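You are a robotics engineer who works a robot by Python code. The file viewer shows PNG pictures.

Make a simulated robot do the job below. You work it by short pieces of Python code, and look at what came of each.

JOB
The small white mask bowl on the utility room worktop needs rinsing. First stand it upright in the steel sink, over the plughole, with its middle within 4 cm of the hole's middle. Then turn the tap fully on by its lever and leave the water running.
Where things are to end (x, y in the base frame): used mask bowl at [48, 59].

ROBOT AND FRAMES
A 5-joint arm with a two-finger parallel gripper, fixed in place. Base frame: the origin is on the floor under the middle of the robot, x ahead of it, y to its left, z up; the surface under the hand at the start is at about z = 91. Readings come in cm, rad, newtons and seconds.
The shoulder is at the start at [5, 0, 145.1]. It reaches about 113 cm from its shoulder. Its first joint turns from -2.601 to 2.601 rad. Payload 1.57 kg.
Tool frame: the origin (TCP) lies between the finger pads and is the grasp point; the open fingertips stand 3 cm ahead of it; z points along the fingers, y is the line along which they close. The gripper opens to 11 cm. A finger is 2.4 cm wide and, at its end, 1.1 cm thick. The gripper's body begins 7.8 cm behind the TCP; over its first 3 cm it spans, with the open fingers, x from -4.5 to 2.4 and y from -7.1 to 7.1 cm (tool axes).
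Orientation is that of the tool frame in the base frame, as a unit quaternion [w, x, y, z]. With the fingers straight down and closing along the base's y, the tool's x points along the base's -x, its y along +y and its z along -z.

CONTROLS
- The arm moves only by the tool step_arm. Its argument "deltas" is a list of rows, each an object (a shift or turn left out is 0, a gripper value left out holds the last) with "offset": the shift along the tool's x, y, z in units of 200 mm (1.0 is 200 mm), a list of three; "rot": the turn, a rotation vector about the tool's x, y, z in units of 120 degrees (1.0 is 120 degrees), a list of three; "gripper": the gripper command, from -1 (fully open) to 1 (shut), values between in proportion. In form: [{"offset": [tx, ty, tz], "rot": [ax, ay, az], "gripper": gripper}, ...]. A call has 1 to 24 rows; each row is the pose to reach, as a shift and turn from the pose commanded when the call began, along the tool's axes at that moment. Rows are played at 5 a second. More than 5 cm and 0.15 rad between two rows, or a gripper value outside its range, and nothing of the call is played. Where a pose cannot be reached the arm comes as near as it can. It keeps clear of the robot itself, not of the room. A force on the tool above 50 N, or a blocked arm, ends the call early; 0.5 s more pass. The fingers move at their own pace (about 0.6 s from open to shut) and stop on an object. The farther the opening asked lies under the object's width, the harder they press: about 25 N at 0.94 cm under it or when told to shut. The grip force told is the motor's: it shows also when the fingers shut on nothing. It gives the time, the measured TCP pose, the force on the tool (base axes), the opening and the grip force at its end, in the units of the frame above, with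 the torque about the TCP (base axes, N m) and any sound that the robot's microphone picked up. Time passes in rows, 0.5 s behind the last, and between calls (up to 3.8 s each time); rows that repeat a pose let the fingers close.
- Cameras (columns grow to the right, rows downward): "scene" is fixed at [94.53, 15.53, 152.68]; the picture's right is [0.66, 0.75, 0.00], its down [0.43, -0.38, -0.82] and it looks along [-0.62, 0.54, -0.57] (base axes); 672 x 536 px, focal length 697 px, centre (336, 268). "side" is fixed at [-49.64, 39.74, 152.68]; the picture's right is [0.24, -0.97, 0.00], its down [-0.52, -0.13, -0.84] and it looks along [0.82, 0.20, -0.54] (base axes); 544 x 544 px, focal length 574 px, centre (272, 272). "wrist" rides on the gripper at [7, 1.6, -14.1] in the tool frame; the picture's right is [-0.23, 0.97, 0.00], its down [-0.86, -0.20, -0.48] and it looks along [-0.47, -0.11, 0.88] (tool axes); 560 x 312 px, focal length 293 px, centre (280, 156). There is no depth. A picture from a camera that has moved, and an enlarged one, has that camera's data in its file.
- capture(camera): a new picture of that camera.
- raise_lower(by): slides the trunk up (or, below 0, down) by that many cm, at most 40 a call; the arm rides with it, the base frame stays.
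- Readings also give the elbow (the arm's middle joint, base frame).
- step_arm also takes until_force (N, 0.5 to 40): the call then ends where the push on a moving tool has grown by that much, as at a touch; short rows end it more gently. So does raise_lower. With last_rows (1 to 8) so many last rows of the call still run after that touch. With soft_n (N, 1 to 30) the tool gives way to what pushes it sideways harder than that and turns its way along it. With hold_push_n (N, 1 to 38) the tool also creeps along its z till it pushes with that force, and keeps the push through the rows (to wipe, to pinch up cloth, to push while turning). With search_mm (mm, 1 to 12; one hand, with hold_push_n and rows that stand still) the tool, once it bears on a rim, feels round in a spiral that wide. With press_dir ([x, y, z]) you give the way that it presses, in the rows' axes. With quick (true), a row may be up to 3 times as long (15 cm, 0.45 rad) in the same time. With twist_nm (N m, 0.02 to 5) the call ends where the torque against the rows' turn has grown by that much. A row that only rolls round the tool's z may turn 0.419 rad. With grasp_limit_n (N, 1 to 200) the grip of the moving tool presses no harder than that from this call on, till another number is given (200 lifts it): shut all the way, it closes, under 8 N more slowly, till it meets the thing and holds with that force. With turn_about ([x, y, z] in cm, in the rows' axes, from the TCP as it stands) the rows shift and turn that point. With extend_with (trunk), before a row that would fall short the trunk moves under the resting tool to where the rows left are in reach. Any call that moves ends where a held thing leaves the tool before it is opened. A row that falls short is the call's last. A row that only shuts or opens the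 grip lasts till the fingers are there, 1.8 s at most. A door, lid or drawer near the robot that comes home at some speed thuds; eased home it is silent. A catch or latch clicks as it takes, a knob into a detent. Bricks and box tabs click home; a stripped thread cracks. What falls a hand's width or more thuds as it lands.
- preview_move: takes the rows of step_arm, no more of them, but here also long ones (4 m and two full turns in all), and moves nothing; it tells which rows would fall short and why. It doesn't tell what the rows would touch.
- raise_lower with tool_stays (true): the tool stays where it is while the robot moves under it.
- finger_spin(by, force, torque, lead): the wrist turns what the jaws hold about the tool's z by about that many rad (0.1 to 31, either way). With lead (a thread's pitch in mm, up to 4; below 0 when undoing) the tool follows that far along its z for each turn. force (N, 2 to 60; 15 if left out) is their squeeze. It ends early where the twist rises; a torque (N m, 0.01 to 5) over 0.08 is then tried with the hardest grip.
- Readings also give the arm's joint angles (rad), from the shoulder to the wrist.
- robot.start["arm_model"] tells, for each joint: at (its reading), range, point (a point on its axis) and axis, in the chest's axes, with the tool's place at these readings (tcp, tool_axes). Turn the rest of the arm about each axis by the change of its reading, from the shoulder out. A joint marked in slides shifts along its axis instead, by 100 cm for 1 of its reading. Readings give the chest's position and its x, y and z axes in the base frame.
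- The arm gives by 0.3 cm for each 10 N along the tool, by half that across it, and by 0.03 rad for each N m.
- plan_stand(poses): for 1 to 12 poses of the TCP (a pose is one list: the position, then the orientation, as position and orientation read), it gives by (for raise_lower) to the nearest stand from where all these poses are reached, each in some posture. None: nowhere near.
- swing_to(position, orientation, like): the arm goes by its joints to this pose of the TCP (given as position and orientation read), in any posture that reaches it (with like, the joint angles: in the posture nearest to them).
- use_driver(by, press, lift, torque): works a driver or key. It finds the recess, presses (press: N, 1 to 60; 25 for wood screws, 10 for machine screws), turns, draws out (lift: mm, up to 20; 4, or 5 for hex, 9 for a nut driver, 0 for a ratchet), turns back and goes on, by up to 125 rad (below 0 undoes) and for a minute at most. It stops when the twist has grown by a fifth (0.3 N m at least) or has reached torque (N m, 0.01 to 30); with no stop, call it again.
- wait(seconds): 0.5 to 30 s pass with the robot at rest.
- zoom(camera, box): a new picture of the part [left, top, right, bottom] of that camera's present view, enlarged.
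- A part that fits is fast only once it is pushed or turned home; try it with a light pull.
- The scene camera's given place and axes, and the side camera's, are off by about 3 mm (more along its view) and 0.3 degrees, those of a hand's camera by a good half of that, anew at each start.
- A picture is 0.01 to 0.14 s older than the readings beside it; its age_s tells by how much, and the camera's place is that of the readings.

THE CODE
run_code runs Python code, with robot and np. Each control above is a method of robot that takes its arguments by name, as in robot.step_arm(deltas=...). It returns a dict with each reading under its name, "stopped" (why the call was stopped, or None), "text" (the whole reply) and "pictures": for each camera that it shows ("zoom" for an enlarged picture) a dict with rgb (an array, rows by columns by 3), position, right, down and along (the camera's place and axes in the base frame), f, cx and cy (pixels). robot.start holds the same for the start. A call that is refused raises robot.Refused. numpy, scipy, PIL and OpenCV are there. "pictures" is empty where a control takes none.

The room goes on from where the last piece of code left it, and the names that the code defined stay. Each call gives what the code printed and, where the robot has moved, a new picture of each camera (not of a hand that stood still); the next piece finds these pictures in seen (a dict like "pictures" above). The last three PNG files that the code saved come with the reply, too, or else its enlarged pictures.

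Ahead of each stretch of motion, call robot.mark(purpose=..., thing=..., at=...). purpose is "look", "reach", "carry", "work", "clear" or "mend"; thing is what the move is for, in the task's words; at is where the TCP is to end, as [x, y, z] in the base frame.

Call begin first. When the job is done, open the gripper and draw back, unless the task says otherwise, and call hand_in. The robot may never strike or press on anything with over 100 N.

Request:
begin()

```text
The code runs in /workdir/runs/start0.
clock: 0.0
position: [22.75, 54.35, 121.21]
orientation: [0.0, 0.001, 1.0, 0.001]
force: [-0.2, 0.7, -0.3]
moment: [-0.02, 0.0, 0.01]
finger_gap: 11.02
grip_force: 0.0
joint angles: [-1.257, 0.0, 0.0, 0.052, 0.0, -1.571, 1.257]
elbow: [19.38, 44.75, 144.76]
trunk travel left (down, up): [-94.6, 2.4]
chest position: [-0.02, 0.01, 145.01]
chest axes: [[1.0, 0.0, 0.0], [0.0, 1.0, -0.0001], [0.0, 0.0001, 1.0]]
at 0 s; pictures: scene, wrist, side
```

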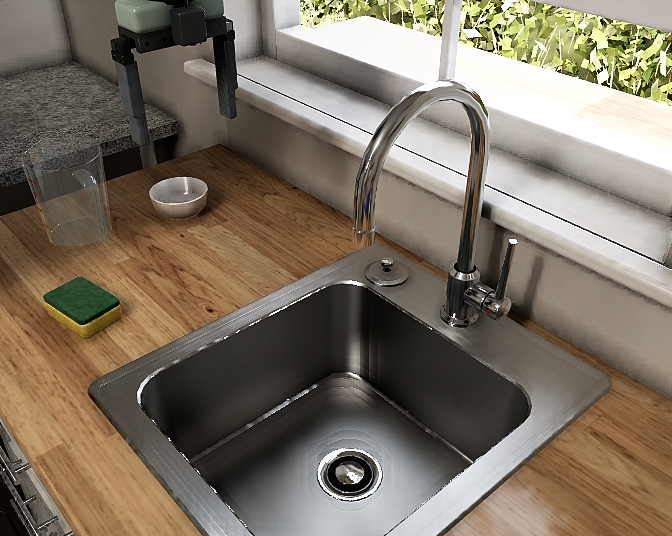

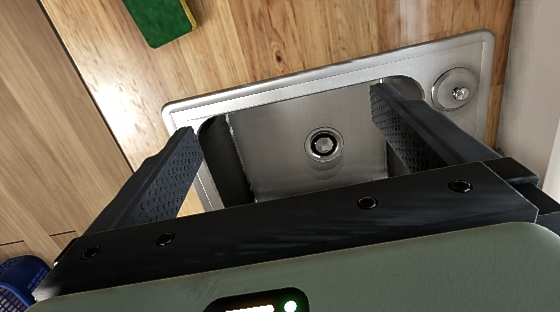

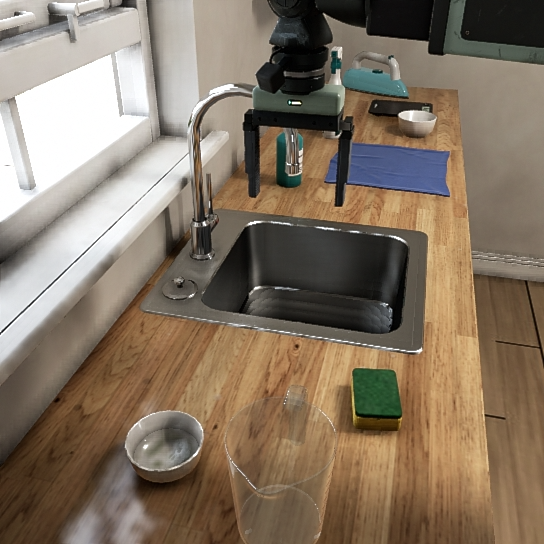

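```python
import json
from PIL import Image
print(robot.start.keys())
print(robot.start['arm_model'])
for k,v in robot.start['pictures'].items():
    print(k,{a:b for a,b in v.items() if a!='rgb'})
def Z(cam,box,name):
    r=robot.zoom(camera=cam,box=box)
    p=r['pictures']['zoom']
    Image.fromarray(p['rgb']).save(name+'.png')
    print(name,p['rgb'].shape,{a:b for a,b in p.items() if a!='rgb'})
    return p
zb1=Z('side',[110,390,220,500],'zb1')
zb2=Z('side',[365,75,465,175],'zb2')
zb3=Z('scene',[125,150,235,240],'zb3')
```

```text
dict_keys(['stopped', 'text', 'clock', 'position', 'orientation', 'force', 'moment', 'finger_gap', 'grip_force', 'joint angles', 'elbow', 'trunk travel left (down, up)', 'chest position', 'chest axes', 'pictures', 'arm_model'])
{'at': [-1.25594, 0.00017, 0.0, 0.05219, 0.0, -1.5708, 1.25594], 'range': [[-2.56563, 2.56563], [0.0, 0.0], [0.0, 0.0], [0.0, 0.38397], [-2.86234, 2.86234], [-2.00713, 2.00713], [-3.00197, 3.00197]], 'point': [[5.01, -0.01, -10.98], [5.01, -0.01, 0.02], [17.4, 38.02, 0.02], [19.63, 44.9, 0.02], [19.63, 44.9, 0.02], [22.73, 54.4, 0.02], [22.73, 54.4, -6.48]], 'axis': [[0.0, 0.0001, -1.0], [0.0, 0.0, 0.0], [0.0, 0.0, 0.0], [0.3097, 0.9508, 0.0001], [0.3097, 0.9508, 0.0001], [0.9508, -0.3097, 0.0], [0.0, 0.0, -1.0]], 'slides': [False, False, False, True, False, False, False], 'tcp': [22.73, 54.4, -23.78], 'tool_axes': [[-1.0, 0.0, 0.0], [0.0, 1.0, 0.0], [0.0, 0.0, -1.0]]}
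scene {'position': array([ 94.53,  15.53, 152.68]), 'right': array([0.6604, 0.7509, 0.    ]), 'down': array([ 0.4276, -0.376 , -0.8221]), 'along': array([-0.6173,  0.5429, -0.5694]), 'f': 696.7, 'cx': 336.0, 'cy': 268.0, 'age_s': 0.112}
wrist {'position': array([ 15.67,  56.08, 135.2 ]), 'right': array([ 2.262e-01,  9.740e-01, -7.000e-04]), 'down': array([ 0.8553, -0.1983,  0.4788]), 'along': array([ 0.4663, -0.1089, -0.8779]), 'f': 293.3, 'cx': 280.0, 'cy': 156.0, 'age_s': 0.015}
side {'position': array([-49.64,  39.74, 152.68]), 'right': array([ 0.2422, -0.9702,  0.    ]), 'down': array([-0.521 , -0.1301, -0.8436]), 'along': array([ 0.8185,  0.2043, -0.537 ]), 'f': 573.9, 'cx': 272.0, 'cy': 272.0, 'age_s': 0.059}
zb1 (544, 544, 3) {'position': array([-49.64,  39.74, 152.68]), 'right': array([ 0.2422, -0.9702,  0.    ]), 'down': array([-0.521 , -0.1301, -0.8436]), 'along': array([ 0.8185,  0.2043, -0.537 ]), 'f': 2838.0, 'cx': 801.2, 'cy': -583.6, 'age_s': 0.059}
zb2 (544, 544, 3) {'position': array([-49.64,  39.74, 152.68]), 'right': array([ 0.2422, -0.9702,  0.    ]), 'down': array([-0.521 , -0.1301, -0.8436]), 'along': array([ 0.8185,  0.2043, -0.537 ]), 'f': 3121.8, 'cx': -505.9, 'cy': 1071.7, 'age_s': 0.059}
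zb3 (536, 672, 3) {'position': array([ 94.53,  15.53, 152.68]), 'right': array([0.6604, 0.7509, 0.    ]), 'down': array([ 0.4276, -0.376 , -0.8221]), 'along': array([-0.6173,  0.5429, -0.5694]), 'f': 4149.2, 'cx': 1265.1, 'cy': 702.8, 'age_s': 0.112}
at 0 s; pictures: zb1.png, zb2.png, zb3.png
```

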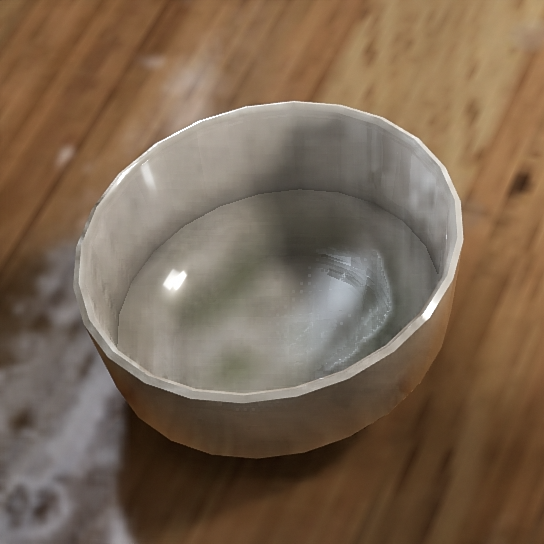

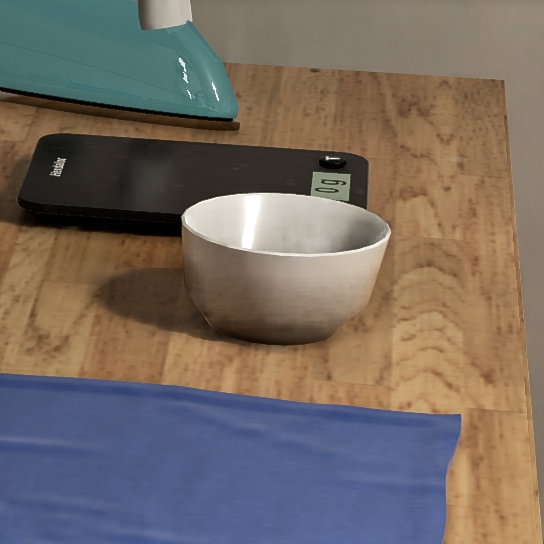

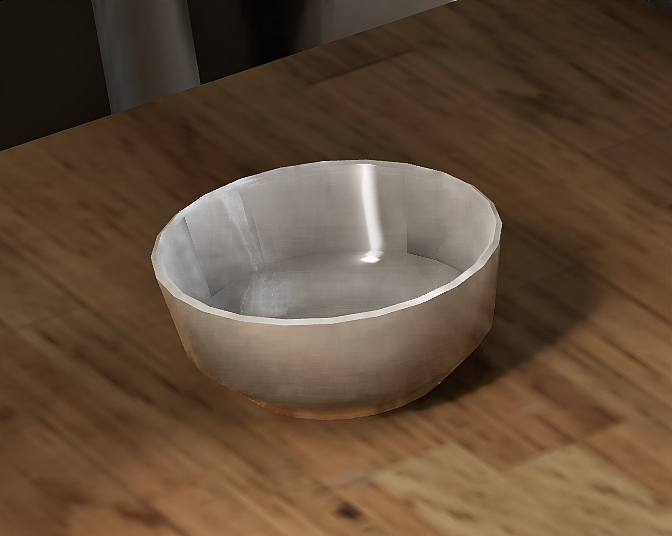

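```python
P0=robot.start['pictures']
def ray(p,u,v):
    d=p['along']+p['right']*(u-p['cx'])/p['f']+p['down']*(v-p['cy'])/p['f']
    return np.array(p['position'],float),d/np.linalg.norm(d)
def onz(p,u,v,z):
    o,d=ray(p,u,v); return o+d*(z-o[2])/d[2]
def proj(p,X):
    X=np.asarray(X,float)-p['position']; z=X@p['along']
    return np.stack([p['cx']+p['f']*(X@p['right'])/z,p['cy']+p['f']*(X@p['down'])/z],-1)
def tri(*obs):
    A=np.zeros((3,3));b=np.zeros(3);rs=[]
    for p,u,v in obs:
        o,d=ray(p,u,v);M=np.eye(3)-np.outer(d,d);A+=M;b+=M@o;rs.append((o,M))
    X=np.linalg.solve(A,b)
    return X,[float(np.linalg.norm(M@(X-o))) for o,M in rs]
np.set_printoptions(precision=3,suppress=True)
from scipy.optimize import least_squares
r1=[(292,101),(352,107),(405,131),(443,167),(461,210),(459,260),(433,316),(380,356),(310,392),(244,402),(184,396),(130,371),(92,335),(75,285),(82,235),(113,180),(170,136),(230,111)]
r3=[(152,260),(160,232),(185,208),(235,180),(290,165),(350,160),(410,164),(460,178),(492,202),(502,228),(493,255),(465,281),(420,303),(360,319),(290,325),(230,318),(185,301),(160,280)]
def res(x):
    out=[]
    for p,pts in((zb1,r1),(zb3,r3)):
        for u,v in pts:
            X=onz(p,u,v,x[2]); out.append(np.hypot(X[0]-x[0],X[1]-x[1])-x[3])
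    return out
s=least_squares(res,[0,68,95,4.5]);print(s.x,np.std(s.fun))
print('far bowl',onz(zb2,181,222,97),onz(zb2,390,232,97))
print('drain',tri((P0['scene'],349,473),(P0['wrist'],324,145)))
print('lever top',tri((P0['scene'],513,241),(P0['side'],209,174)))
print('plug',tri((P0['scene'],387,262),(P0['side'],179,281),(P0['wrist'],461,93)))
zt1=Z('scene',[425,220,545,340],'zt1')
zt2=Z('side',[155,165,255,270],'zt2')
zt3=Z('scene',[290,425,410,520],'zt3')
```

```text
[-3.821 65.538 95.005  4.994] 0.11998104656895336
far bowl [133.963  44.492  97.   ] [134.975  32.713  97.   ]
drain (array([47.832, 59.097, 73.588]), [0.0594201661193836, 0.05942016611937894])
lever top (array([ 54.618,  79.344, 106.439]), [0.3244069542540322, 0.3244069542540382])
plug (array([33.9  , 78.943, 93.118]), [0.1959291540363317, 0.25352699783891924, 0.1427466670851515])
zt1 (536, 672, 3) {'position': array([ 94.53,  15.53, 152.68]), 'right': array([0.66 , 0.751, 0.   ]), 'down': array([ 0.428, -0.376, -0.822]), 'along': array([-0.617,  0.543, -0.569]), 'f': 3111.9, 'cx': -329.5, 'cy': 214.4, 'age_s': 0.112}
zt2 (544, 544, 3) {'position': array([-49.64,  39.74, 152.68]), 'right': array([ 0.242, -0.97 ,  0.   ]), 'down': array([-0.521, -0.13 , -0.844]), 'along': array([ 0.819,  0.204, -0.537]), 'f': 2973.1, 'cx': 619.1, 'cy': 554.4, 'age_s': 0.059}
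zt3 (536, 672, 3) {'position': array([ 94.53,  15.53, 152.68]), 'right': array([0.66 , 0.751, 0.   ]), 'down': array([ 0.428, -0.376, -0.822]), 'along': array([-0.617,  0.543, -0.569]), 'f': 3901.4, 'cx': 257.6, 'cy': -877.2, 'age_s': 0.112}
at 0 s; pictures: zt1.png, zt2.png, zt3.png
```

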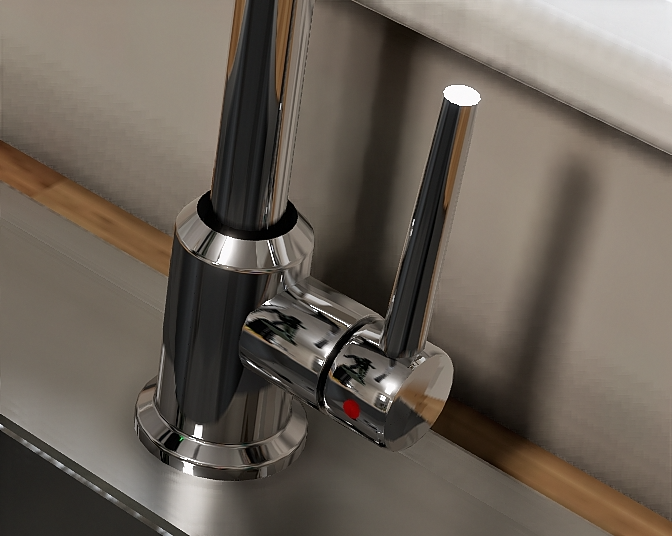

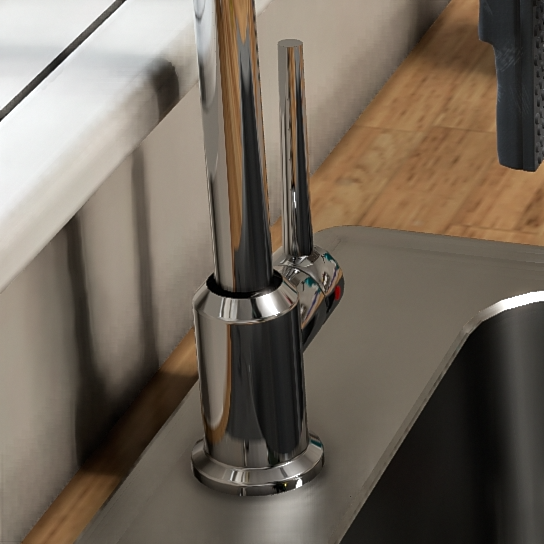

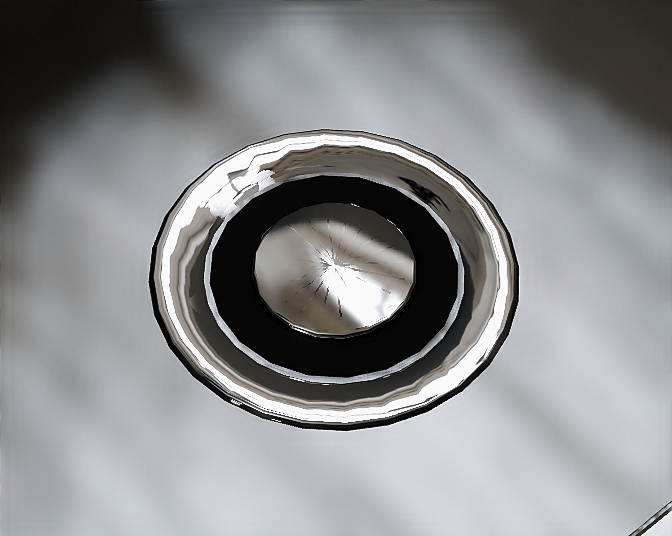

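```python
zs1=Z('scene',[320,60,540,280],'zs1')
zs2=Z('side',[170,0,390,220],'zs2')
zs3=Z('scene',[80,0,270,160],'zs3')
```

```text
zs1 (536, 672, 3) {'position': array([ 94.53,  15.53, 152.68]), 'right': array([0.66 , 0.751, 0.   ]), 'down': array([ 0.428, -0.376, -0.822]), 'along': array([-0.617,  0.543, -0.569]), 'f': 1697.4, 'cx': 107.0, 'cy': 506.8, 'age_s': 0.112}
zs2 (544, 544, 3) {'position': array([-49.64,  39.74, 152.68]), 'right': array([ 0.242, -0.97 ,  0.   ]), 'down': array([-0.521, -0.13 , -0.844]), 'along': array([ 0.819,  0.204, -0.537]), 'f': 1419.0, 'cx': 252.2, 'cy': 672.6, 'age_s': 0.059}
zs3 (536, 672, 3) {'position': array([ 94.53,  15.53, 152.68]), 'right': array([0.66 , 0.751, 0.   ]), 'down': array([ 0.428, -0.376, -0.822]), 'along': array([-0.617,  0.543, -0.569]), 'f': 2333.9, 'cx': 875.3, 'cy': 897.8, 'age_s': 0.112}
at 0 s; pictures: zs1.png, zs2.png, zs3.png
```

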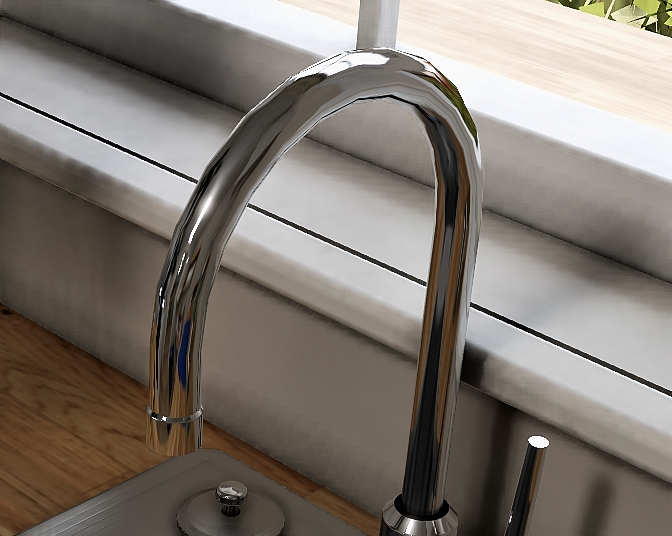

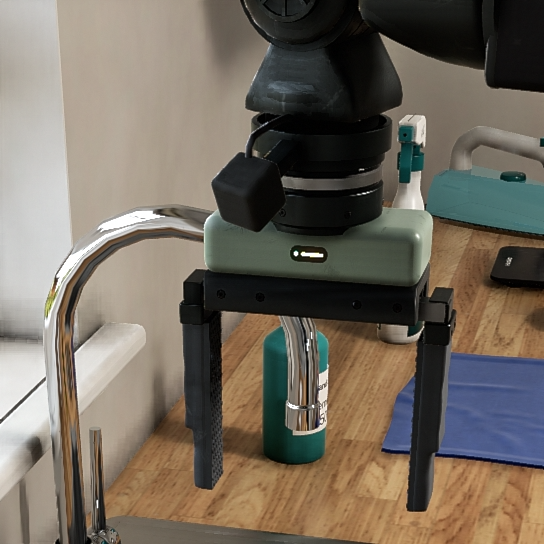

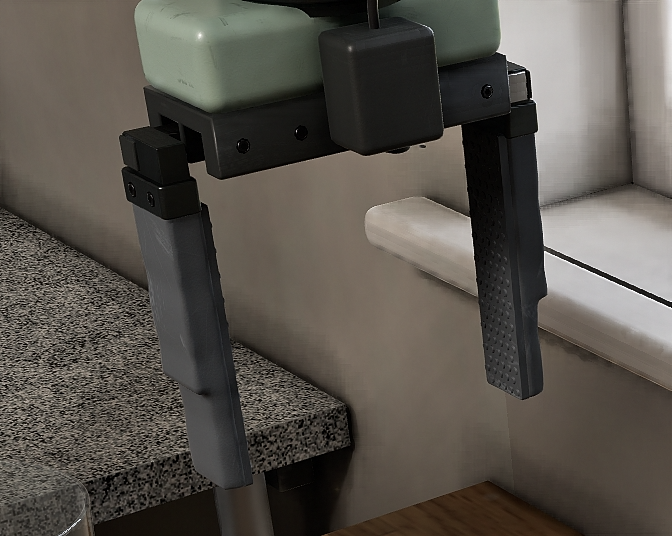

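```python
S,D,W=P0['scene'],P0['side'],P0['wrist']
print('outlet ring',tri((zs1,175,413),(zs2,303,404)))
print('outlet end',tri((zs1,174,447),(zs2,303,425)))
print('column base',tri((zt1,247,214),(zt2,246,283)))
print('tap base',tri((zt1,221,425),(zt2,258,463)))
print('lever top',tri((zt1,462,95),(zt2,290,43)))
print('lever bottom',tri((zt1,402,352),(zt2,299,258)))
print('red dot',tri((zt1,351,409),(zt2,339,292)))
for u,v in [(175,300),(200,215),(260,135),(330,85),(385,72),(435,95),(457,160),(450,280)]:
    o,d=ray(zs1,u,v);print('spout',o+d*(48-o[0])/d[0])
for n,(p,u,v) in dict(a=(S,88,388),b=(S,380,240),c=(S,614,380),d=(D,140,309),e=(D,422,354),f=(D,427,232),g=(D,215,208)).items(): print('rim',n,onz(p,u,v,91.2))
for n,(p,u,v) in dict(a=(S,240,327),b=(S,450,337),c=(S,470,463),d=(S,190,462),e=(D,300,322),f=(D,405,285),g=(D,330,227),h=(D,222,263)).items(): print('inner',n,onz(p,u,v,91.2))
print('drain r',[onz(zt3,u,v,74) for u,v in [(150,278),(519,278),(335,129),(335,430),(335,266)]])
print('bowl base', onz(zb3,335,420,91), onz(zb1,250,458,91))
print('jug top',tri((S,62,153),(D,280,441)),'base',tri((S,80,228),(D,280,520)))
print('jug r',onz(D,224,441,105),onz(D,336,441,105), 'handle',tri((S,82,173),(D,297,390)))
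print('sponge',tri((S,82,299),(D,376,392)))
print('sill',tri((zs3,368,215),(D,0,382)))
print('cam box',tri((zs3,385,70),(zs2,245,190)))
zs4=Z('side',[240,0,544,150],'zs4')
zs5=Z('side',[130,190,440,380],'zs5')
zs6=Z('wrist',[190,60,440,220],'zs6')
```

```text
outlet ring (array([ 48.049,  60.328, 112.966]), [0.13794656884441192, 0.13794656884440704])
outlet end (array([ 48.114,  60.286, 111.249]), [0.10375428315746728, 0.10375428315745776])
column base (array([48.045, 79.387, 99.087]), [0.22714062170126023, 0.22714062170128177])
tap base (array([48.005, 79.465, 90.884]), [0.250287958449355, 0.25028795844936574])
lever top (array([ 54.66 ,  79.409, 106.488]), [0.22778034602785477, 0.22778034602788189])
lever bottom (array([54.086, 79.434, 97.251]), [0.26621444745970346, 0.2662144474596738])
red dot (array([53.855, 77.658, 95.968]), [0.21692569038167703, 0.21692569038165577])
spout [ 48.     60.312 118.721]
spout [ 48.     61.637 122.253]
spout [ 48.     65.025 124.872]
spout [ 48.     69.235 126.002]
spout [ 48.     72.854 125.694]
spout [ 48.     76.628 123.672]
spout [ 48.     78.926 119.823]
spout [ 48.     79.597 113.154]
rim a [27.193 33.762 91.2  ]
rim b [26.583 84.928 91.2  ]
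rim c [69.551 84.067 91.2  ]
rim d [26.167 83.305 91.2  ]
rim e [25.849 33.394 91.2  ]
rim f [68.669 33.483 91.2  ]
rim g [68.698 83.487 91.2  ]
inner a [29.869 54.744 91.2  ]
inner b [50.425 74.904 91.2  ]
inner c [66.031 60.291 91.2  ]
inner d [45.502 37.158 91.2  ]
inner e [29.406 54.406 91.2  ]
inner f [45.749 37.143 91.2  ]
inner g [65.763 54.945 91.2  ]
inner h [44.917 73.882 91.2  ]
drain r [array([45.269, 55.3  , 74.   ]), array([51.315, 62.175, 74.   ]), array([44.799, 61.929, 74.   ]), array([51.604, 55.744, 74.   ]), array([48.028, 58.994, 74.   ])]
bowl base [-0.925 63.613 91.   ] [-7.367 64.874 91.   ]
jug top (array([ -9.123,  49.181, 105.186]), [0.22239964945643206, 0.22239964945643112]) base (array([-9.061, 49.098, 91.487]), [0.22686098281004557, 0.22686098281006437])
jug r [-10.495  54.743 105.   ] [ -7.626  43.248 105.   ] handle (array([ -1.096,  48.898, 104.942]), [0.06848725395919429, 0.06848725395919356])
sponge (array([12.777, 39.981, 93.628]), [0.1395514382471885, 0.1395514382471974])
sill (array([-14.945,  76.282, 112.26 ]), [0.32441769504252577, 0.3244176950425668])
cam box (array([ 23.524,  57.295, 132.577]), [2.019197429404491, 2.0191974294044512])
zs4 (544, 544, 3) {'position': array([-49.64,  39.74, 152.68]), 'right': array([ 0.242, -0.97 ,  0.   ]), 'down': array([-0.521, -0.13 , -0.844]), 'along': array([ 0.819,  0.204, -0.537]), 'f': 1026.9, 'cx': 57.3, 'cy': 486.7, 'age_s': 0.059}
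zs5 (544, 544, 3) {'position': array([-49.64,  39.74, 152.68]), 'right': array([ 0.242, -0.97 ,  0.   ]), 'down': array([-0.521, -0.13 , -0.844]), 'along': array([ 0.819,  0.204, -0.537]), 'f': 1007.0, 'cx': 249.2, 'cy': 249.2, 'age_s': 0.059}
zs6 (312, 560, 3) {'position': array([ 15.67,  56.08, 135.2 ]), 'right': array([ 0.226,  0.974, -0.001]), 'down': array([ 0.855, -0.198,  0.479]), 'along': array([ 0.466, -0.109, -0.878]), 'f': 571.9, 'cx': 211.8, 'cy': 187.2, 'age_s': 0.015}
at 0 s; pictures: zs4.png, zs5.png, zs6.png
```

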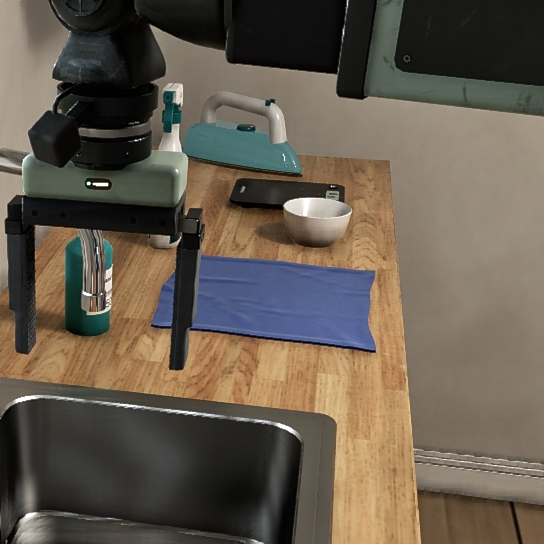

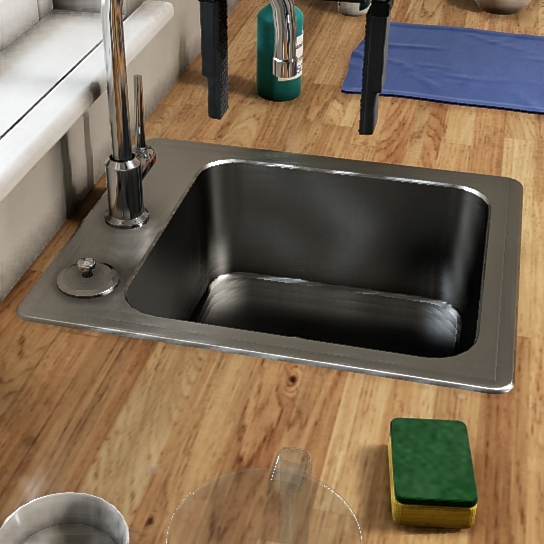

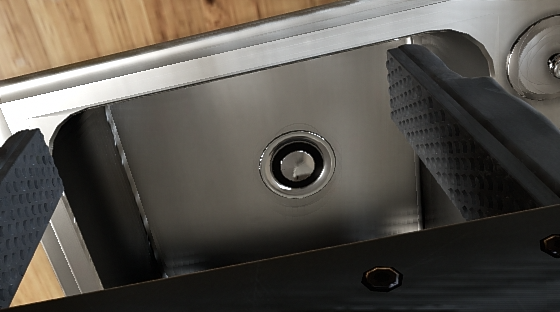

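```python
from scipy.spatial.transform import Rotation as Rot, Slerp
def q2R(q): return Rot.from_quat([q[1],q[2],q[3],q[0]]).as_matrix()
def R2q(R):
    q=Rot.from_matrix(R).as_quat(); return [float(q[3]),float(q[0]),float(q[1]),float(q[2])]
Rdown=np.array([[-1,0,0],[0,1,0],[0,0,-1.]]).T
def Rz(deg): return Rot.from_euler('z',deg,degrees=True).as_matrix()
cmd_p=np.array(robot.start['position'],float); cmd_R=q2R(robot.start['orientation'])
def mkrows(poses,p0=None,R0=None):
    p0=cmd_p if p0 is None else p0; R0=cmd_R if R0 is None else R0
    rows=[]
    for ps in poses:
        p,R=ps[0],ps[1]
        r={'offset':[float(a) for a in R0.T@(np.asarray(p)-p0)/20],'rot':[float(a) for a in Rot.from_matrix(R0.T@R).as_rotvec()/np.radians(120)]}
        if len(ps)>2 and ps[2] is not None: r['gripper']=float(ps[2])
        rows.append(r)
    return rows
Rg=Rz(45)@Rdown
print(robot.preview_move(deltas=mkrows([([10,59,118],Rz(20)@Rdown),([0,62,108],Rg),([-0.4,62.1,96],Rg)]))['text'])
print(robot.plan_stand(poses=[[-0.4,62.1,96]+R2q(Rg)])['text'])
print(robot.plan_stand(poses=[[48,54,79.5]+R2q(Rdown)])['text'])
# sill front edge (a line along x): y,z from both cameras
def yzline(p,u,v):
    o,d=ray(p,u,v); return o[1:],d[1:]
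def xline(a,b):
    o1,d1=yzline(*a);o2,d2=yzline(*b)
    t=np.linalg.solve(np.stack([d1,-d2],1),o2-o1); return o1+t[0]*d1
print('sill dark line',xline((S,600,236),(D,60,270)))
print('wall base',onz(S,600,360,90.7),onz(S,290,185,90.7),onz(D,60,390,90.7))
zs7=Z('side',[0,100,260,480],'zs7')
zs8=Z('scene',[170,30,420,240],'zs8')
```

```text
would fall short: row 1, 2, 3 (row 1: the arm can't take that pose from this posture; short by 12.8 cm and 0.314 rad; no clear posture reaches the last pose from here; with extend_with the robot looks for a place from which the rows are in reach)
by: None
by: None
sill dark line [ 87.51  107.377]
wall base [66.135 86.636 90.7  ] [ 0.948 86.273 90.7  ] [ 4.615 86.496 90.7  ]
zs7 (544, 544, 3) {'position': array([-49.64,  39.74, 152.68]), 'right': array([ 0.242, -0.97 ,  0.   ]), 'down': array([-0.521, -0.13 , -0.844]), 'along': array([ 0.819,  0.204, -0.537]), 'f': 821.5, 'cx': 389.4, 'cy': 246.2, 'age_s': 0.059}
zs8 (536, 672, 3) {'position': array([ 94.53,  15.53, 152.68]), 'right': array([0.66 , 0.751, 0.   ]), 'down': array([ 0.428, -0.376, -0.822]), 'along': array([-0.617,  0.543, -0.569]), 'f': 1778.2, 'cx': 440.6, 'cy': 607.5, 'age_s': 0.112}
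at 0 s; pictures: scene, wrist, side, zs7.png, zs8.png
```

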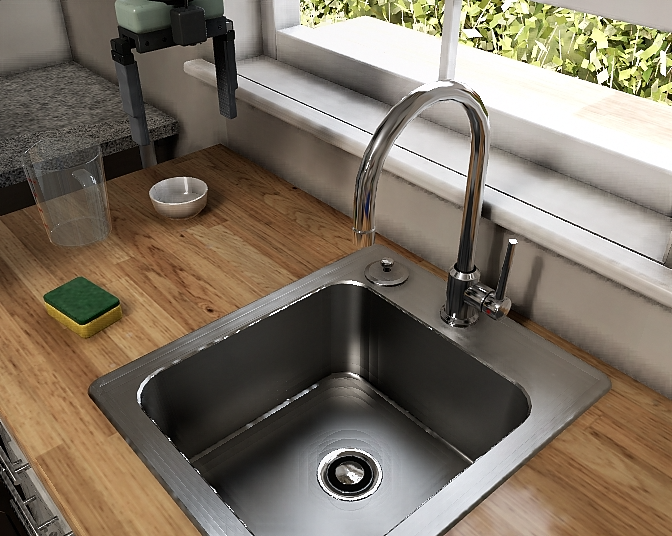

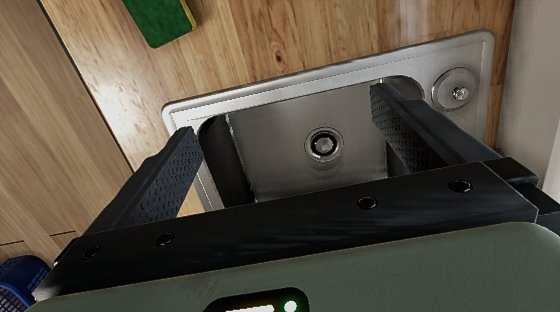

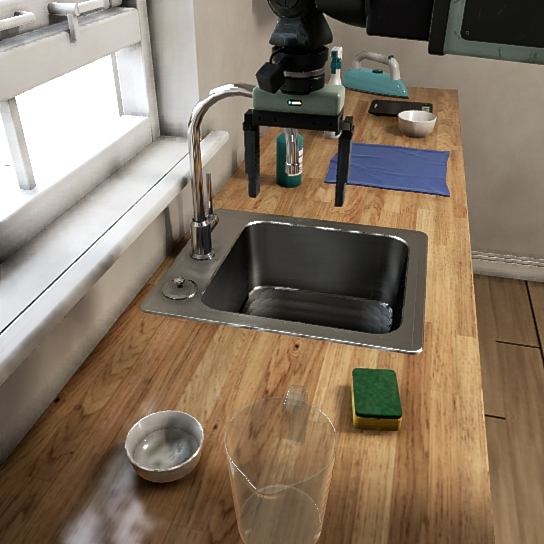

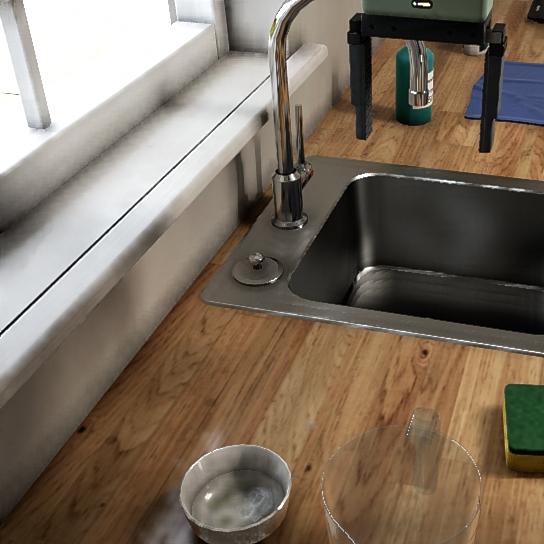

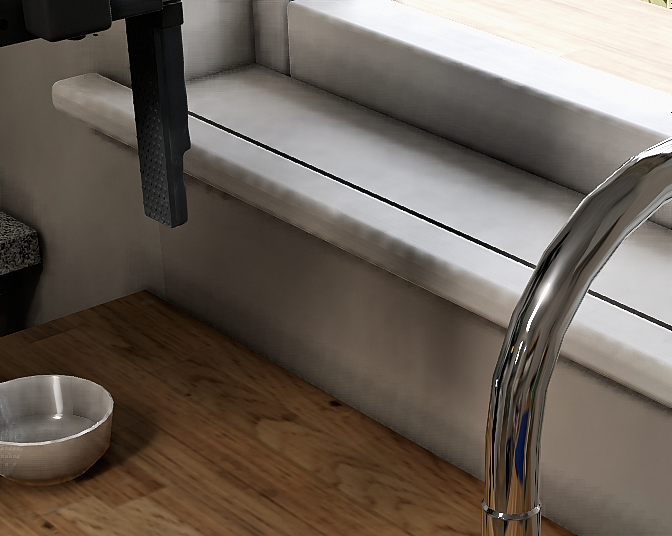

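```python
def pv(poses):
    t=robot.preview_move(deltas=mkrows(poses)); print(t['text']); return t
z0=cmd_p[2]
t=pv([([18,56,z0],Rdown)]); print({k:v for k,v in t.items() if k!='pictures'})
pv([([10,59,z0],Rz(20)@Rdown),([-0.4,62.1,z0],Rg)])
for dz in (-0.5,-1,-2,-3,-5,-10,-20):
    print(dz,end=' ');pv([(cmd_p+[0,0,dz],Rdown)])
for z in (121.2,116.2,111.2,101.2,96.2,95,81.2):
    print(z,robot.plan_stand(poses=[[-0.4,62.1,z]+R2q(Rg)])['text'])
```

```text
every row is in reach
{'stopped': None, 'text': 'every row is in reach', 'every row is in reach': ''}
every row is in reach
-0.5 would fall short: row 1 (row 1: the arm can't take that pose from this posture; short by 0.5 cm and 0.0 rad; no clear posture reaches the last pose from here; with extend_with the robot looks for a place from which the rows are in reach)
-1 would fall short: row 1 (row 1: the arm can't take that pose from this posture; short by 1.0 cm and 0.0 rad; no clear posture reaches the last pose from here; with extend_with the robot looks for a place from which the rows are in reach)
-2 would fall short: row 1 (row 1: the arm can't take that pose from this posture; short by 2.0 cm and 0.0 rad; no clear posture reaches the last pose from here; with extend_with the robot looks for a place from which the rows are in reach)
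-3 would fall short: row 1 (row 1: the arm can't take that pose from this posture; short by 2.9 cm and 0.0 rad; no clear posture reaches the last pose from here; with extend_with the robot looks for a place from which the rows are in reach)
-5 would fall short: row 1 (row 1: the arm can't take that pose from this posture; short by 4.9 cm and 0.0 rad; the last pose is in reach with the trunk moved by -5.0 cm; with extend_with the robot looks for a place from which the rows are in reach)
-10 would fall short: row 1 (row 1: the arm can't take that pose from this posture; short by 9.9 cm and 0.0 rad; the last pose is in reach with the trunk moved by -10.0 cm; with extend_with the robot looks for a place from which the rows are in reach)
-20 would fall short: row 1 (row 1: the arm can't take that pose from this posture; short by 19.9 cm and 0.0 rad; the last pose is in reach with the trunk moved by -20.0 cm; with extend_with the robot looks for a place from which the rows are in reach)
121.2 by: 0.0
116.2 by: None
111.2 by: -10.0
101.2 by: -20.0
96.2 by: None
95 by: None
81.2 by: -40.0
at 0 s; pictures: scene, wrist, side
```

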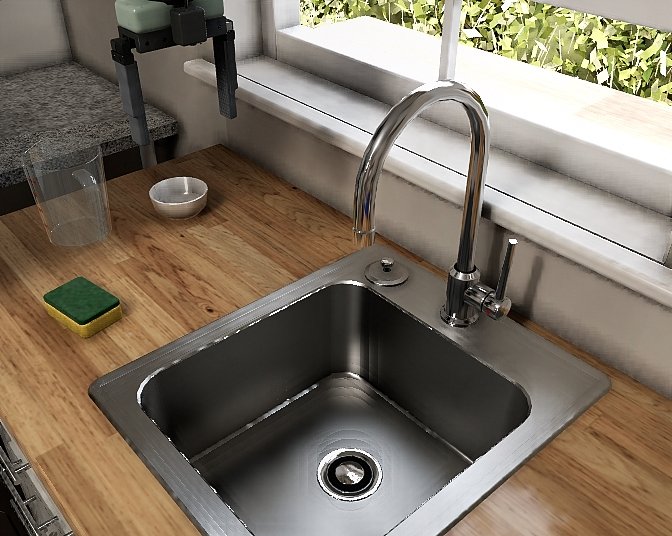

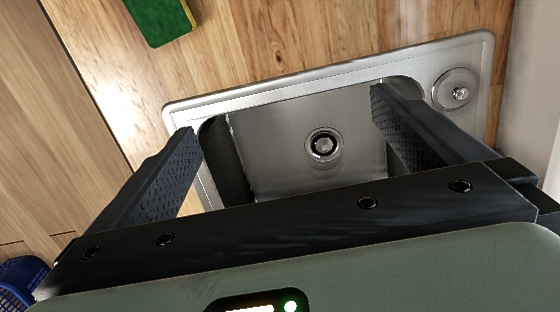

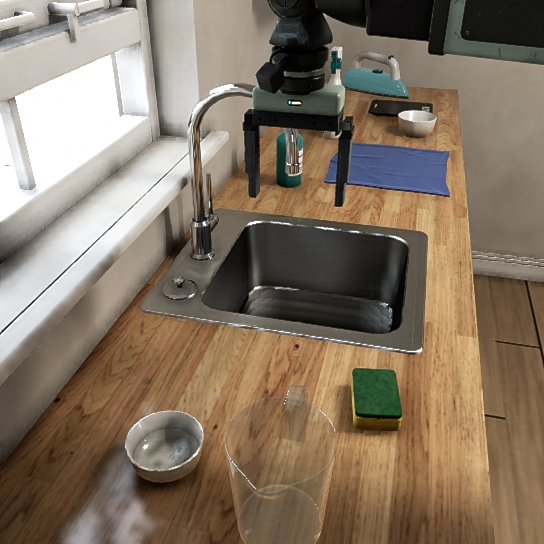

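```python
import cv2
def ring(c,r,z,n=72):
    a=np.linspace(0,2*np.pi,n); return np.stack([c[0]+r*np.cos(a),c[1]+r*np.sin(a),np.full(n,z)],1)
def fitc(p,pts,z):
    X=np.array([onz(p,u,v,z) for u,v in pts])
    s=least_squares(lambda x:np.hypot(X[:,0]-x[0],X[:,1]-x[1])-x[2],[X[:,0].mean(),X[:,1].mean(),5]);return s.x,np.std(s.fun)
for z in (94.8,95,95.2,95.5): print(z,fitc(zb1,r1,z),fitc(zb3,r3,z))
c1=fitc(zb1,r1,95)[0];c3=fitc(zb3,r3,95)[0]
inn=[(118,335),(125,300),(150,255),(195,217),(245,196),(300,189),(355,198),(400,220),(430,252),(440,275)]
s=least_squares(lambda x:[np.hypot(*(onz(zb1,u,v,x[0])[:2]-c1[:2]))-x[1] for u,v in inn],[93,4.4]);print('inner ring z,r',s.x,np.std(s.fun))
for nm,p,c in(('o1',zb1,c1),('o3',zb3,c3)):
    im=p['rgb'].copy()
    for r,z,col in((c[2],95,(255,0,0)),(4.65,92.7,(0,255,0)),(3.2,90.6,(0,0,255))):
        cv2.polylines(im,[proj(p,ring(c,r,z)).round().astype(np.int32)],True,col,1)
    Image.fromarray(im).save(nm+'.png')
```

```text
94.8 (array([-3.687, 65.466,  4.986]), np.float64(0.035916529573154825)) (array([-4.149, 65.87 ,  5.036]), np.float64(0.02964898565678715))
95 (array([-3.846, 65.377,  4.969]), np.float64(0.035792422698331765)) (array([-3.808, 65.696,  5.019]), np.float64(0.029546535810011862))
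95.2 (array([-4.005, 65.288,  4.952]), np.float64(0.03566831582351224)) (array([-3.467, 65.522,  5.001]), np.float64(0.02944408596323665))
95.5 (array([-4.243, 65.155,  4.926]), np.float64(0.035482155511282004)) (array([-2.955, 65.261,  4.975]), np.float64(0.02929041119307266))
inner ring z,r [92.386  4.225] 0.040420399578784155
at 0 s; pictures: o1.png, o3.png
```

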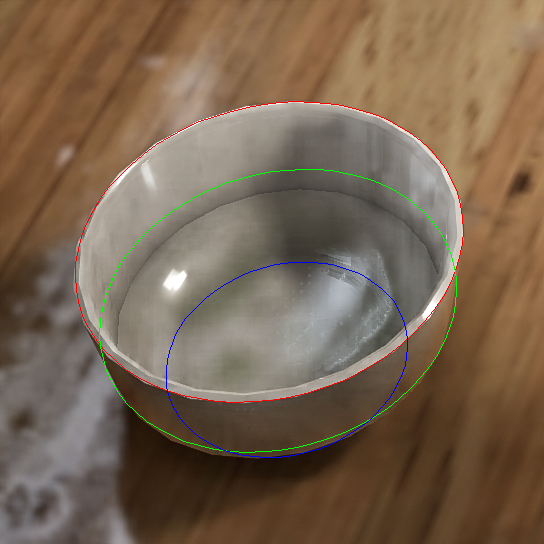

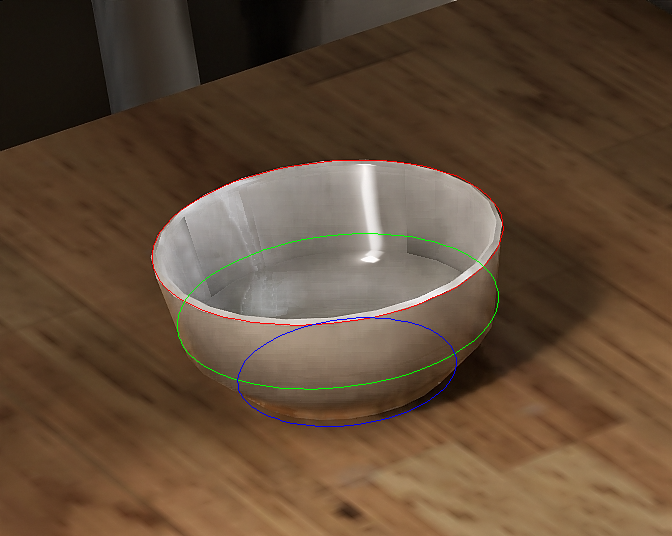

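```python
L=23.8
cmd_p=np.array([22.73,54.39,121.22]); cmd_R=Rdown.copy()
def g(gap): return float(np.clip(1-2*gap/11,-1,1))
def pinchR(phi,tilt):
    u=np.array([np.cos(np.radians(phi)),np.sin(np.radians(phi)),0]); t=np.radians(tilt)
    z=-u*np.sin(t)+np.array([0,0,-np.cos(t)]); y=-u*np.cos(t)+np.array([0,0,np.sin(t)])
    return np.stack([np.cross(y,z),y,z],1),u
def wrist(p,R): return np.asarray(p)-L*R[:,2]
def ease(n):
    t=np.arange(1,n+1)/n; return 3*t**2-2*t**3
def level_path(xy,R1,n,g0=None,g1=None):
    wz=wrist(cmd_p,cmd_R)[2]; sl=Slerp([0,1],Rot.from_matrix([cmd_R,R1])); out=[]
    for s in ease(n):
        R=sl(min(s,1)).as_matrix(); p=np.r_[cmd_p[:2]+(np.asarray(xy)[:2]-cmd_p[:2])*s,wz+L*R[2,2]]
        out.append((p,R,None if g1 is None else g0+(g1-g0)*s))
    return out
last=None
def play(poses,**kw):
    global cmd_p,cmd_R,last
    r=robot.step_arm(deltas=mkrows(poses),**kw); last=r
    if r['stopped'] is None: cmd_p=np.array(poses[-1][0],float); cmd_R=poses[-1][1].copy()
    else: cmd_p=np.array(r['position'],float); cmd_R=q2R(r['orientation'])
    print(r['text']); print('cmd',cmd_p,'rot err',Rot.from_matrix(q2R(r['orientation'])@cmd_R.T).as_rotvec())
    return r
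def lift(by,**kw):
    global cmd_p,last
    r=robot.raise_lower(by=float(by),**kw); last=r
    if r['stopped'] is None: cmd_p=cmd_p+[0,0,by]
    else: cmd_p=np.r_[cmd_p[:2],r['position'][2]]
    print(r['text']); print('cmd',cmd_p); return r
B=np.array([-3.82,65.54,95.0])
Rg,u=pinchR(-40,11)
Pg=B+u*5.08+[0,0,1.05]
path=level_path(Pg,Rg,12,-1,g(3.6))
t=pv(path)
if 'every row' in t['text']:
    robot.mark(purpose='reach',thing='used mask bowl',at=[float(a) for a in Pg])
    play(path)
```

```text
every row is in reach
clock: 2.9
position: [-0.07, 62.27, 121.76]
orientation: [-0.041, -0.421, 0.902, 0.086]
force: [0.3, 0.0, -0.3]
moment: [-0.02, 0.02, 0.02]
finger_gap: 3.7
grip_force: 0.0
joint angles: [-1.597, 0.0, 0.0, 0.073, 0.145, -1.445, 0.714]
elbow: [3.79, 49.3, 145.1]
joints allow a turn about the tool's z of: [2.269, -3.665]
trunk travel left (down, up): [-94.6, 2.4]
chest position: [-0.02, 0.01, 145.01]
chest axes: [[1.0, 0.0, 0.0001], [0.0, 1.0, 0.0], [-0.0001, 0.0, 1.0]]
cmd [  0.072  62.275 121.657] rot err [-0.002  0.     0.001]
at 3 s; pictures: scene, wrist, side
```

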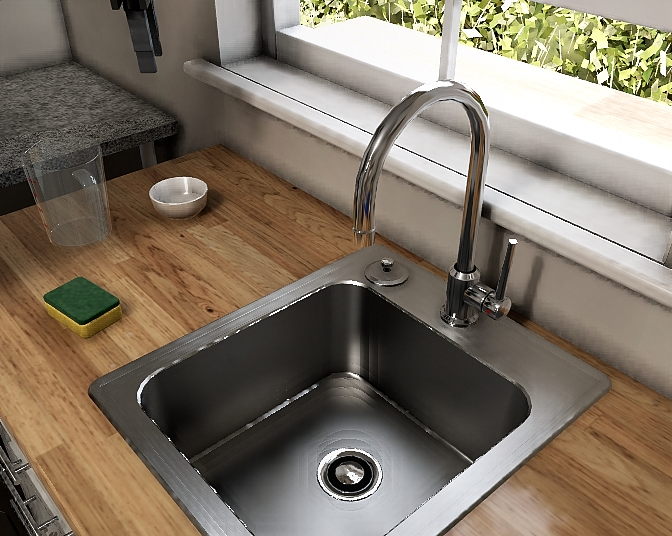

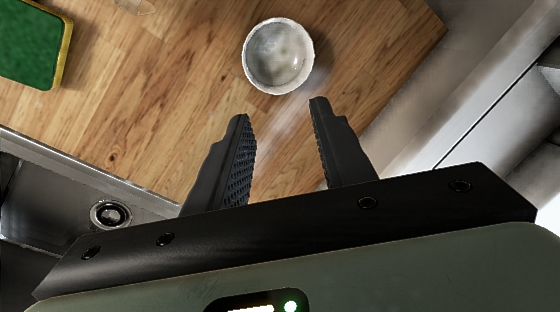

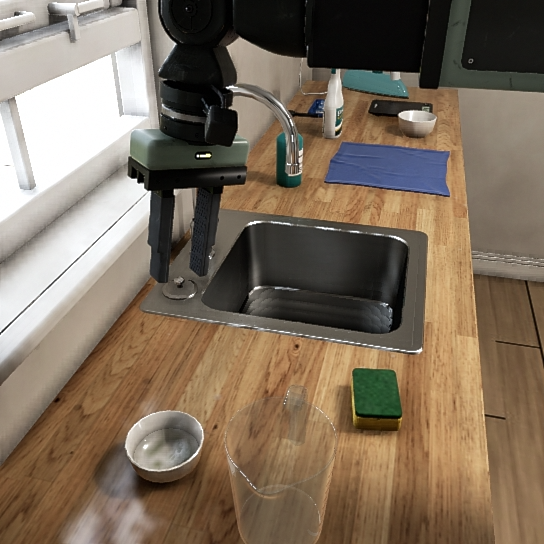

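```python
zw=Z('wrist',[200,5,360,105],'zw')
im=zw['rgb'].copy()
cv2.polylines(im,[proj(zw,ring(B,5.0,95)).round().astype(np.int32)],True,(255,0,0),1)
Image.fromarray(im).save('zw.png')
# arm underside: near-bottom edge, for a few half widths
for uu,vv in((270,50),(360,70),(430,87),(520,89)):
    o,d=ray(D,uu,vv); print([ (o+d*(x-o[0])/d[0]).round(1) for x in (4,0,-1,-2)])
```

```text
zw (312, 560, 3) {'position': array([ -3.72,  56.15, 135.82]), 'right': array([-0.588,  0.787,  0.184]), 'down': array([0.768, 0.473, 0.431]), 'along': array([ 0.253,  0.395, -0.883]), 'f': 915.1, 'cx': 280.0, 'cy': 471.1, 'age_s': 0.025}
[array([  4. ,  53.3, 141.6]), array([  0. ,  52.3, 142.4]), array([ -1. ,  52.1, 142.6]), array([ -2. ,  51.8, 142.8])]
[array([  4. ,  45. , 140.3]), array([  0. ,  44.6, 141.2]), array([ -1. ,  44.5, 141.4]), array([ -2. ,  44.4, 141.7])]
[array([  4. ,  38.7, 139.2]), array([  0. ,  38.8, 140.2]), array([ -1. ,  38.8, 140.4]), array([ -2. ,  38.8, 140.7])]
[array([  4. ,  31.2, 139.5]), array([  0. ,  31.8, 140.5]), array([ -1. ,  32. , 140.7]), array([ -2. ,  32.2, 141. ])]
at 3 s; pictures: zw.png
```

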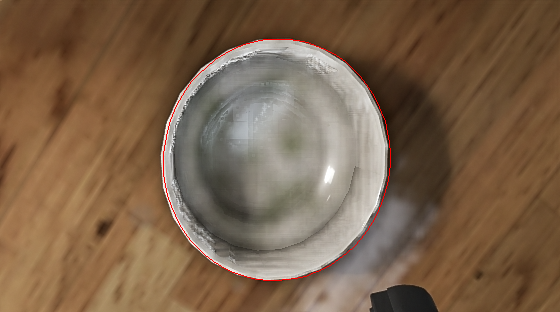

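```python
r=lift(96.0-121.76)
if r['stopped'] is None and np.linalg.norm(r['force'])<3 and abs(r['position'][2]-96.0)<0.4:
    play([(cmd_p,cmd_R,1.0)],grasp_limit_n=20)
```

```text
clock: 6.3
position: [-0.2, 62.12, 95.88]
orientation: [-0.041, -0.421, 0.902, 0.087]
force: [0.5, -0.2, 0.1]
moment: [0.06, 0.0, 0.03]
finger_gap: 3.7
grip_force: 0.0
joint angles: [-1.597, 0.0, 0.0, 0.073, 0.145, -1.445, 0.716]
elbow: [3.71, 49.27, 119.39]
trunk travel left (down, up): [-68.8, 28.2]
chest position: [0.04, 0.07, 119.25]
chest axes: [[1.0, 0.0, 0.0001], [0.0, 1.0, 0.0], [-0.0001, 0.0, 1.0]]
cmd [ 0.072 62.275 95.897]
clock: 7.9
position: [-0.21, 62.14, 95.86]
orientation: [-0.04, -0.421, 0.902, 0.085]
force: [-0.8, 0.1, 0.0]
mean force: [-0.13, 0.12, -0.01]
moment: [-0.04, -0.03, 0.0]
finger_gap: 0.56
grip_force: 20.3
joint angles: [-1.599, 0.0, 0.0, 0.073, 0.143, -1.447, 0.717]
elbow: [3.85, 49.26, 119.22]
joints allow a turn about the tool's z of: [2.269, -3.665]
trunk travel left (down, up): [-68.8, 28.2]
chest position: [0.04, 0.08, 119.25]
chest axes: [[1.0, 0.0, 0.0001], [0.0, 1.0, -0.0001], [-0.0001, 0.0001, 1.0]]
cmd [ 0.072 62.275 95.897] rot err [-0.003 -0.003  0.001]
at 8 s; pictures: scene, wrist, side
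```

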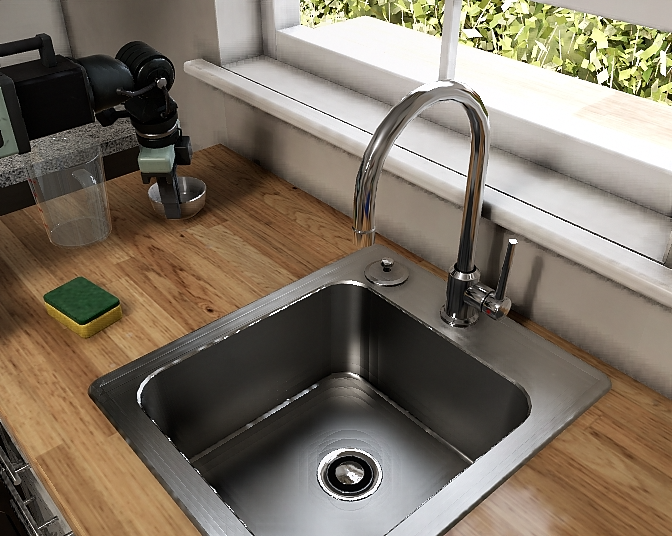

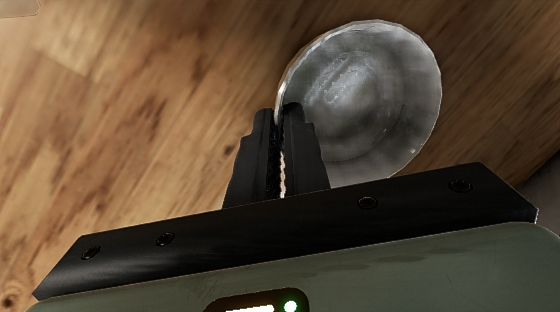

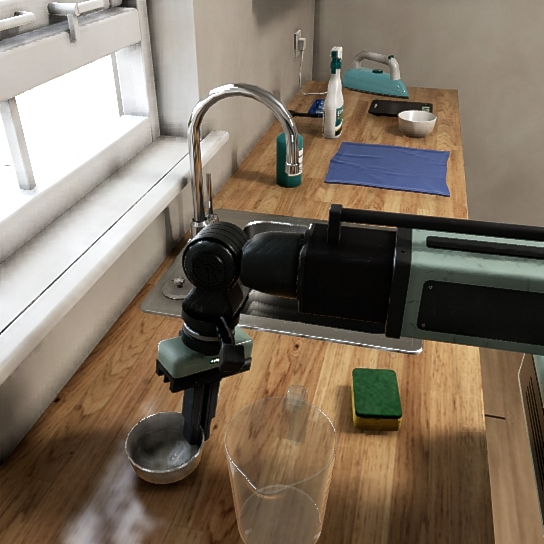

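```python
w_grip=seen['wrist']; side_grip=seen['side']; scene_grip=seen['scene']; r_grip=last
robot.mark(purpose='carry',thing='used mask bowl',at=[48.0,53.9,79.3])
r=lift(5.0)
za=Z('side',[105,360,225,480],'za'); zb=Z('scene',[115,125,235,220],'zb')
```

```text
clock: 9.1
position: [-0.05, 62.19, 100.94]
orientation: [-0.04, -0.421, 0.902, 0.085]
force: [-0.2, 0.2, -0.8]
moment: [-0.03, -0.04, -0.01]
finger_gap: 0.56
grip_force: 20.3
joint angles: [-1.599, 0.0, 0.0, 0.073, 0.143, -1.447, 0.716]
elbow: [3.59, 49.33, 124.08]
trunk travel left (down, up): [-73.8, 23.2]
chest position: [-0.07, 0.05, 124.31]
chest axes: [[1.0, 0.0, 0.0001], [0.0, 1.0, -0.0001], [-0.0001, 0.0001, 1.0]]
cmd [  0.072  62.275 100.897]
za (544, 544, 3) {'position': array([-49.64,  39.74, 152.68]), 'right': array([ 0.242, -0.97 ,  0.   ]), 'down': array([-0.521, -0.13 , -0.844]), 'along': array([ 0.819,  0.204, -0.537]), 'f': 2601.5, 'cx': 757.1, 'cy': -398.9, 'age_s': 0.087}
zb (536, 672, 3) {'position': array([ 94.53,  15.53, 152.68]), 'right': array([0.66 , 0.751, 0.   ]), 'down': array([ 0.428, -0.376, -0.822]), 'along': array([-0.617,  0.543, -0.569]), 'f': 3901.4, 'cx': 1237.6, 'cy': 802.8, 'age_s': 0.074}
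at 9 s; pictures: scene, wrist, side, za.png, zb.png
```

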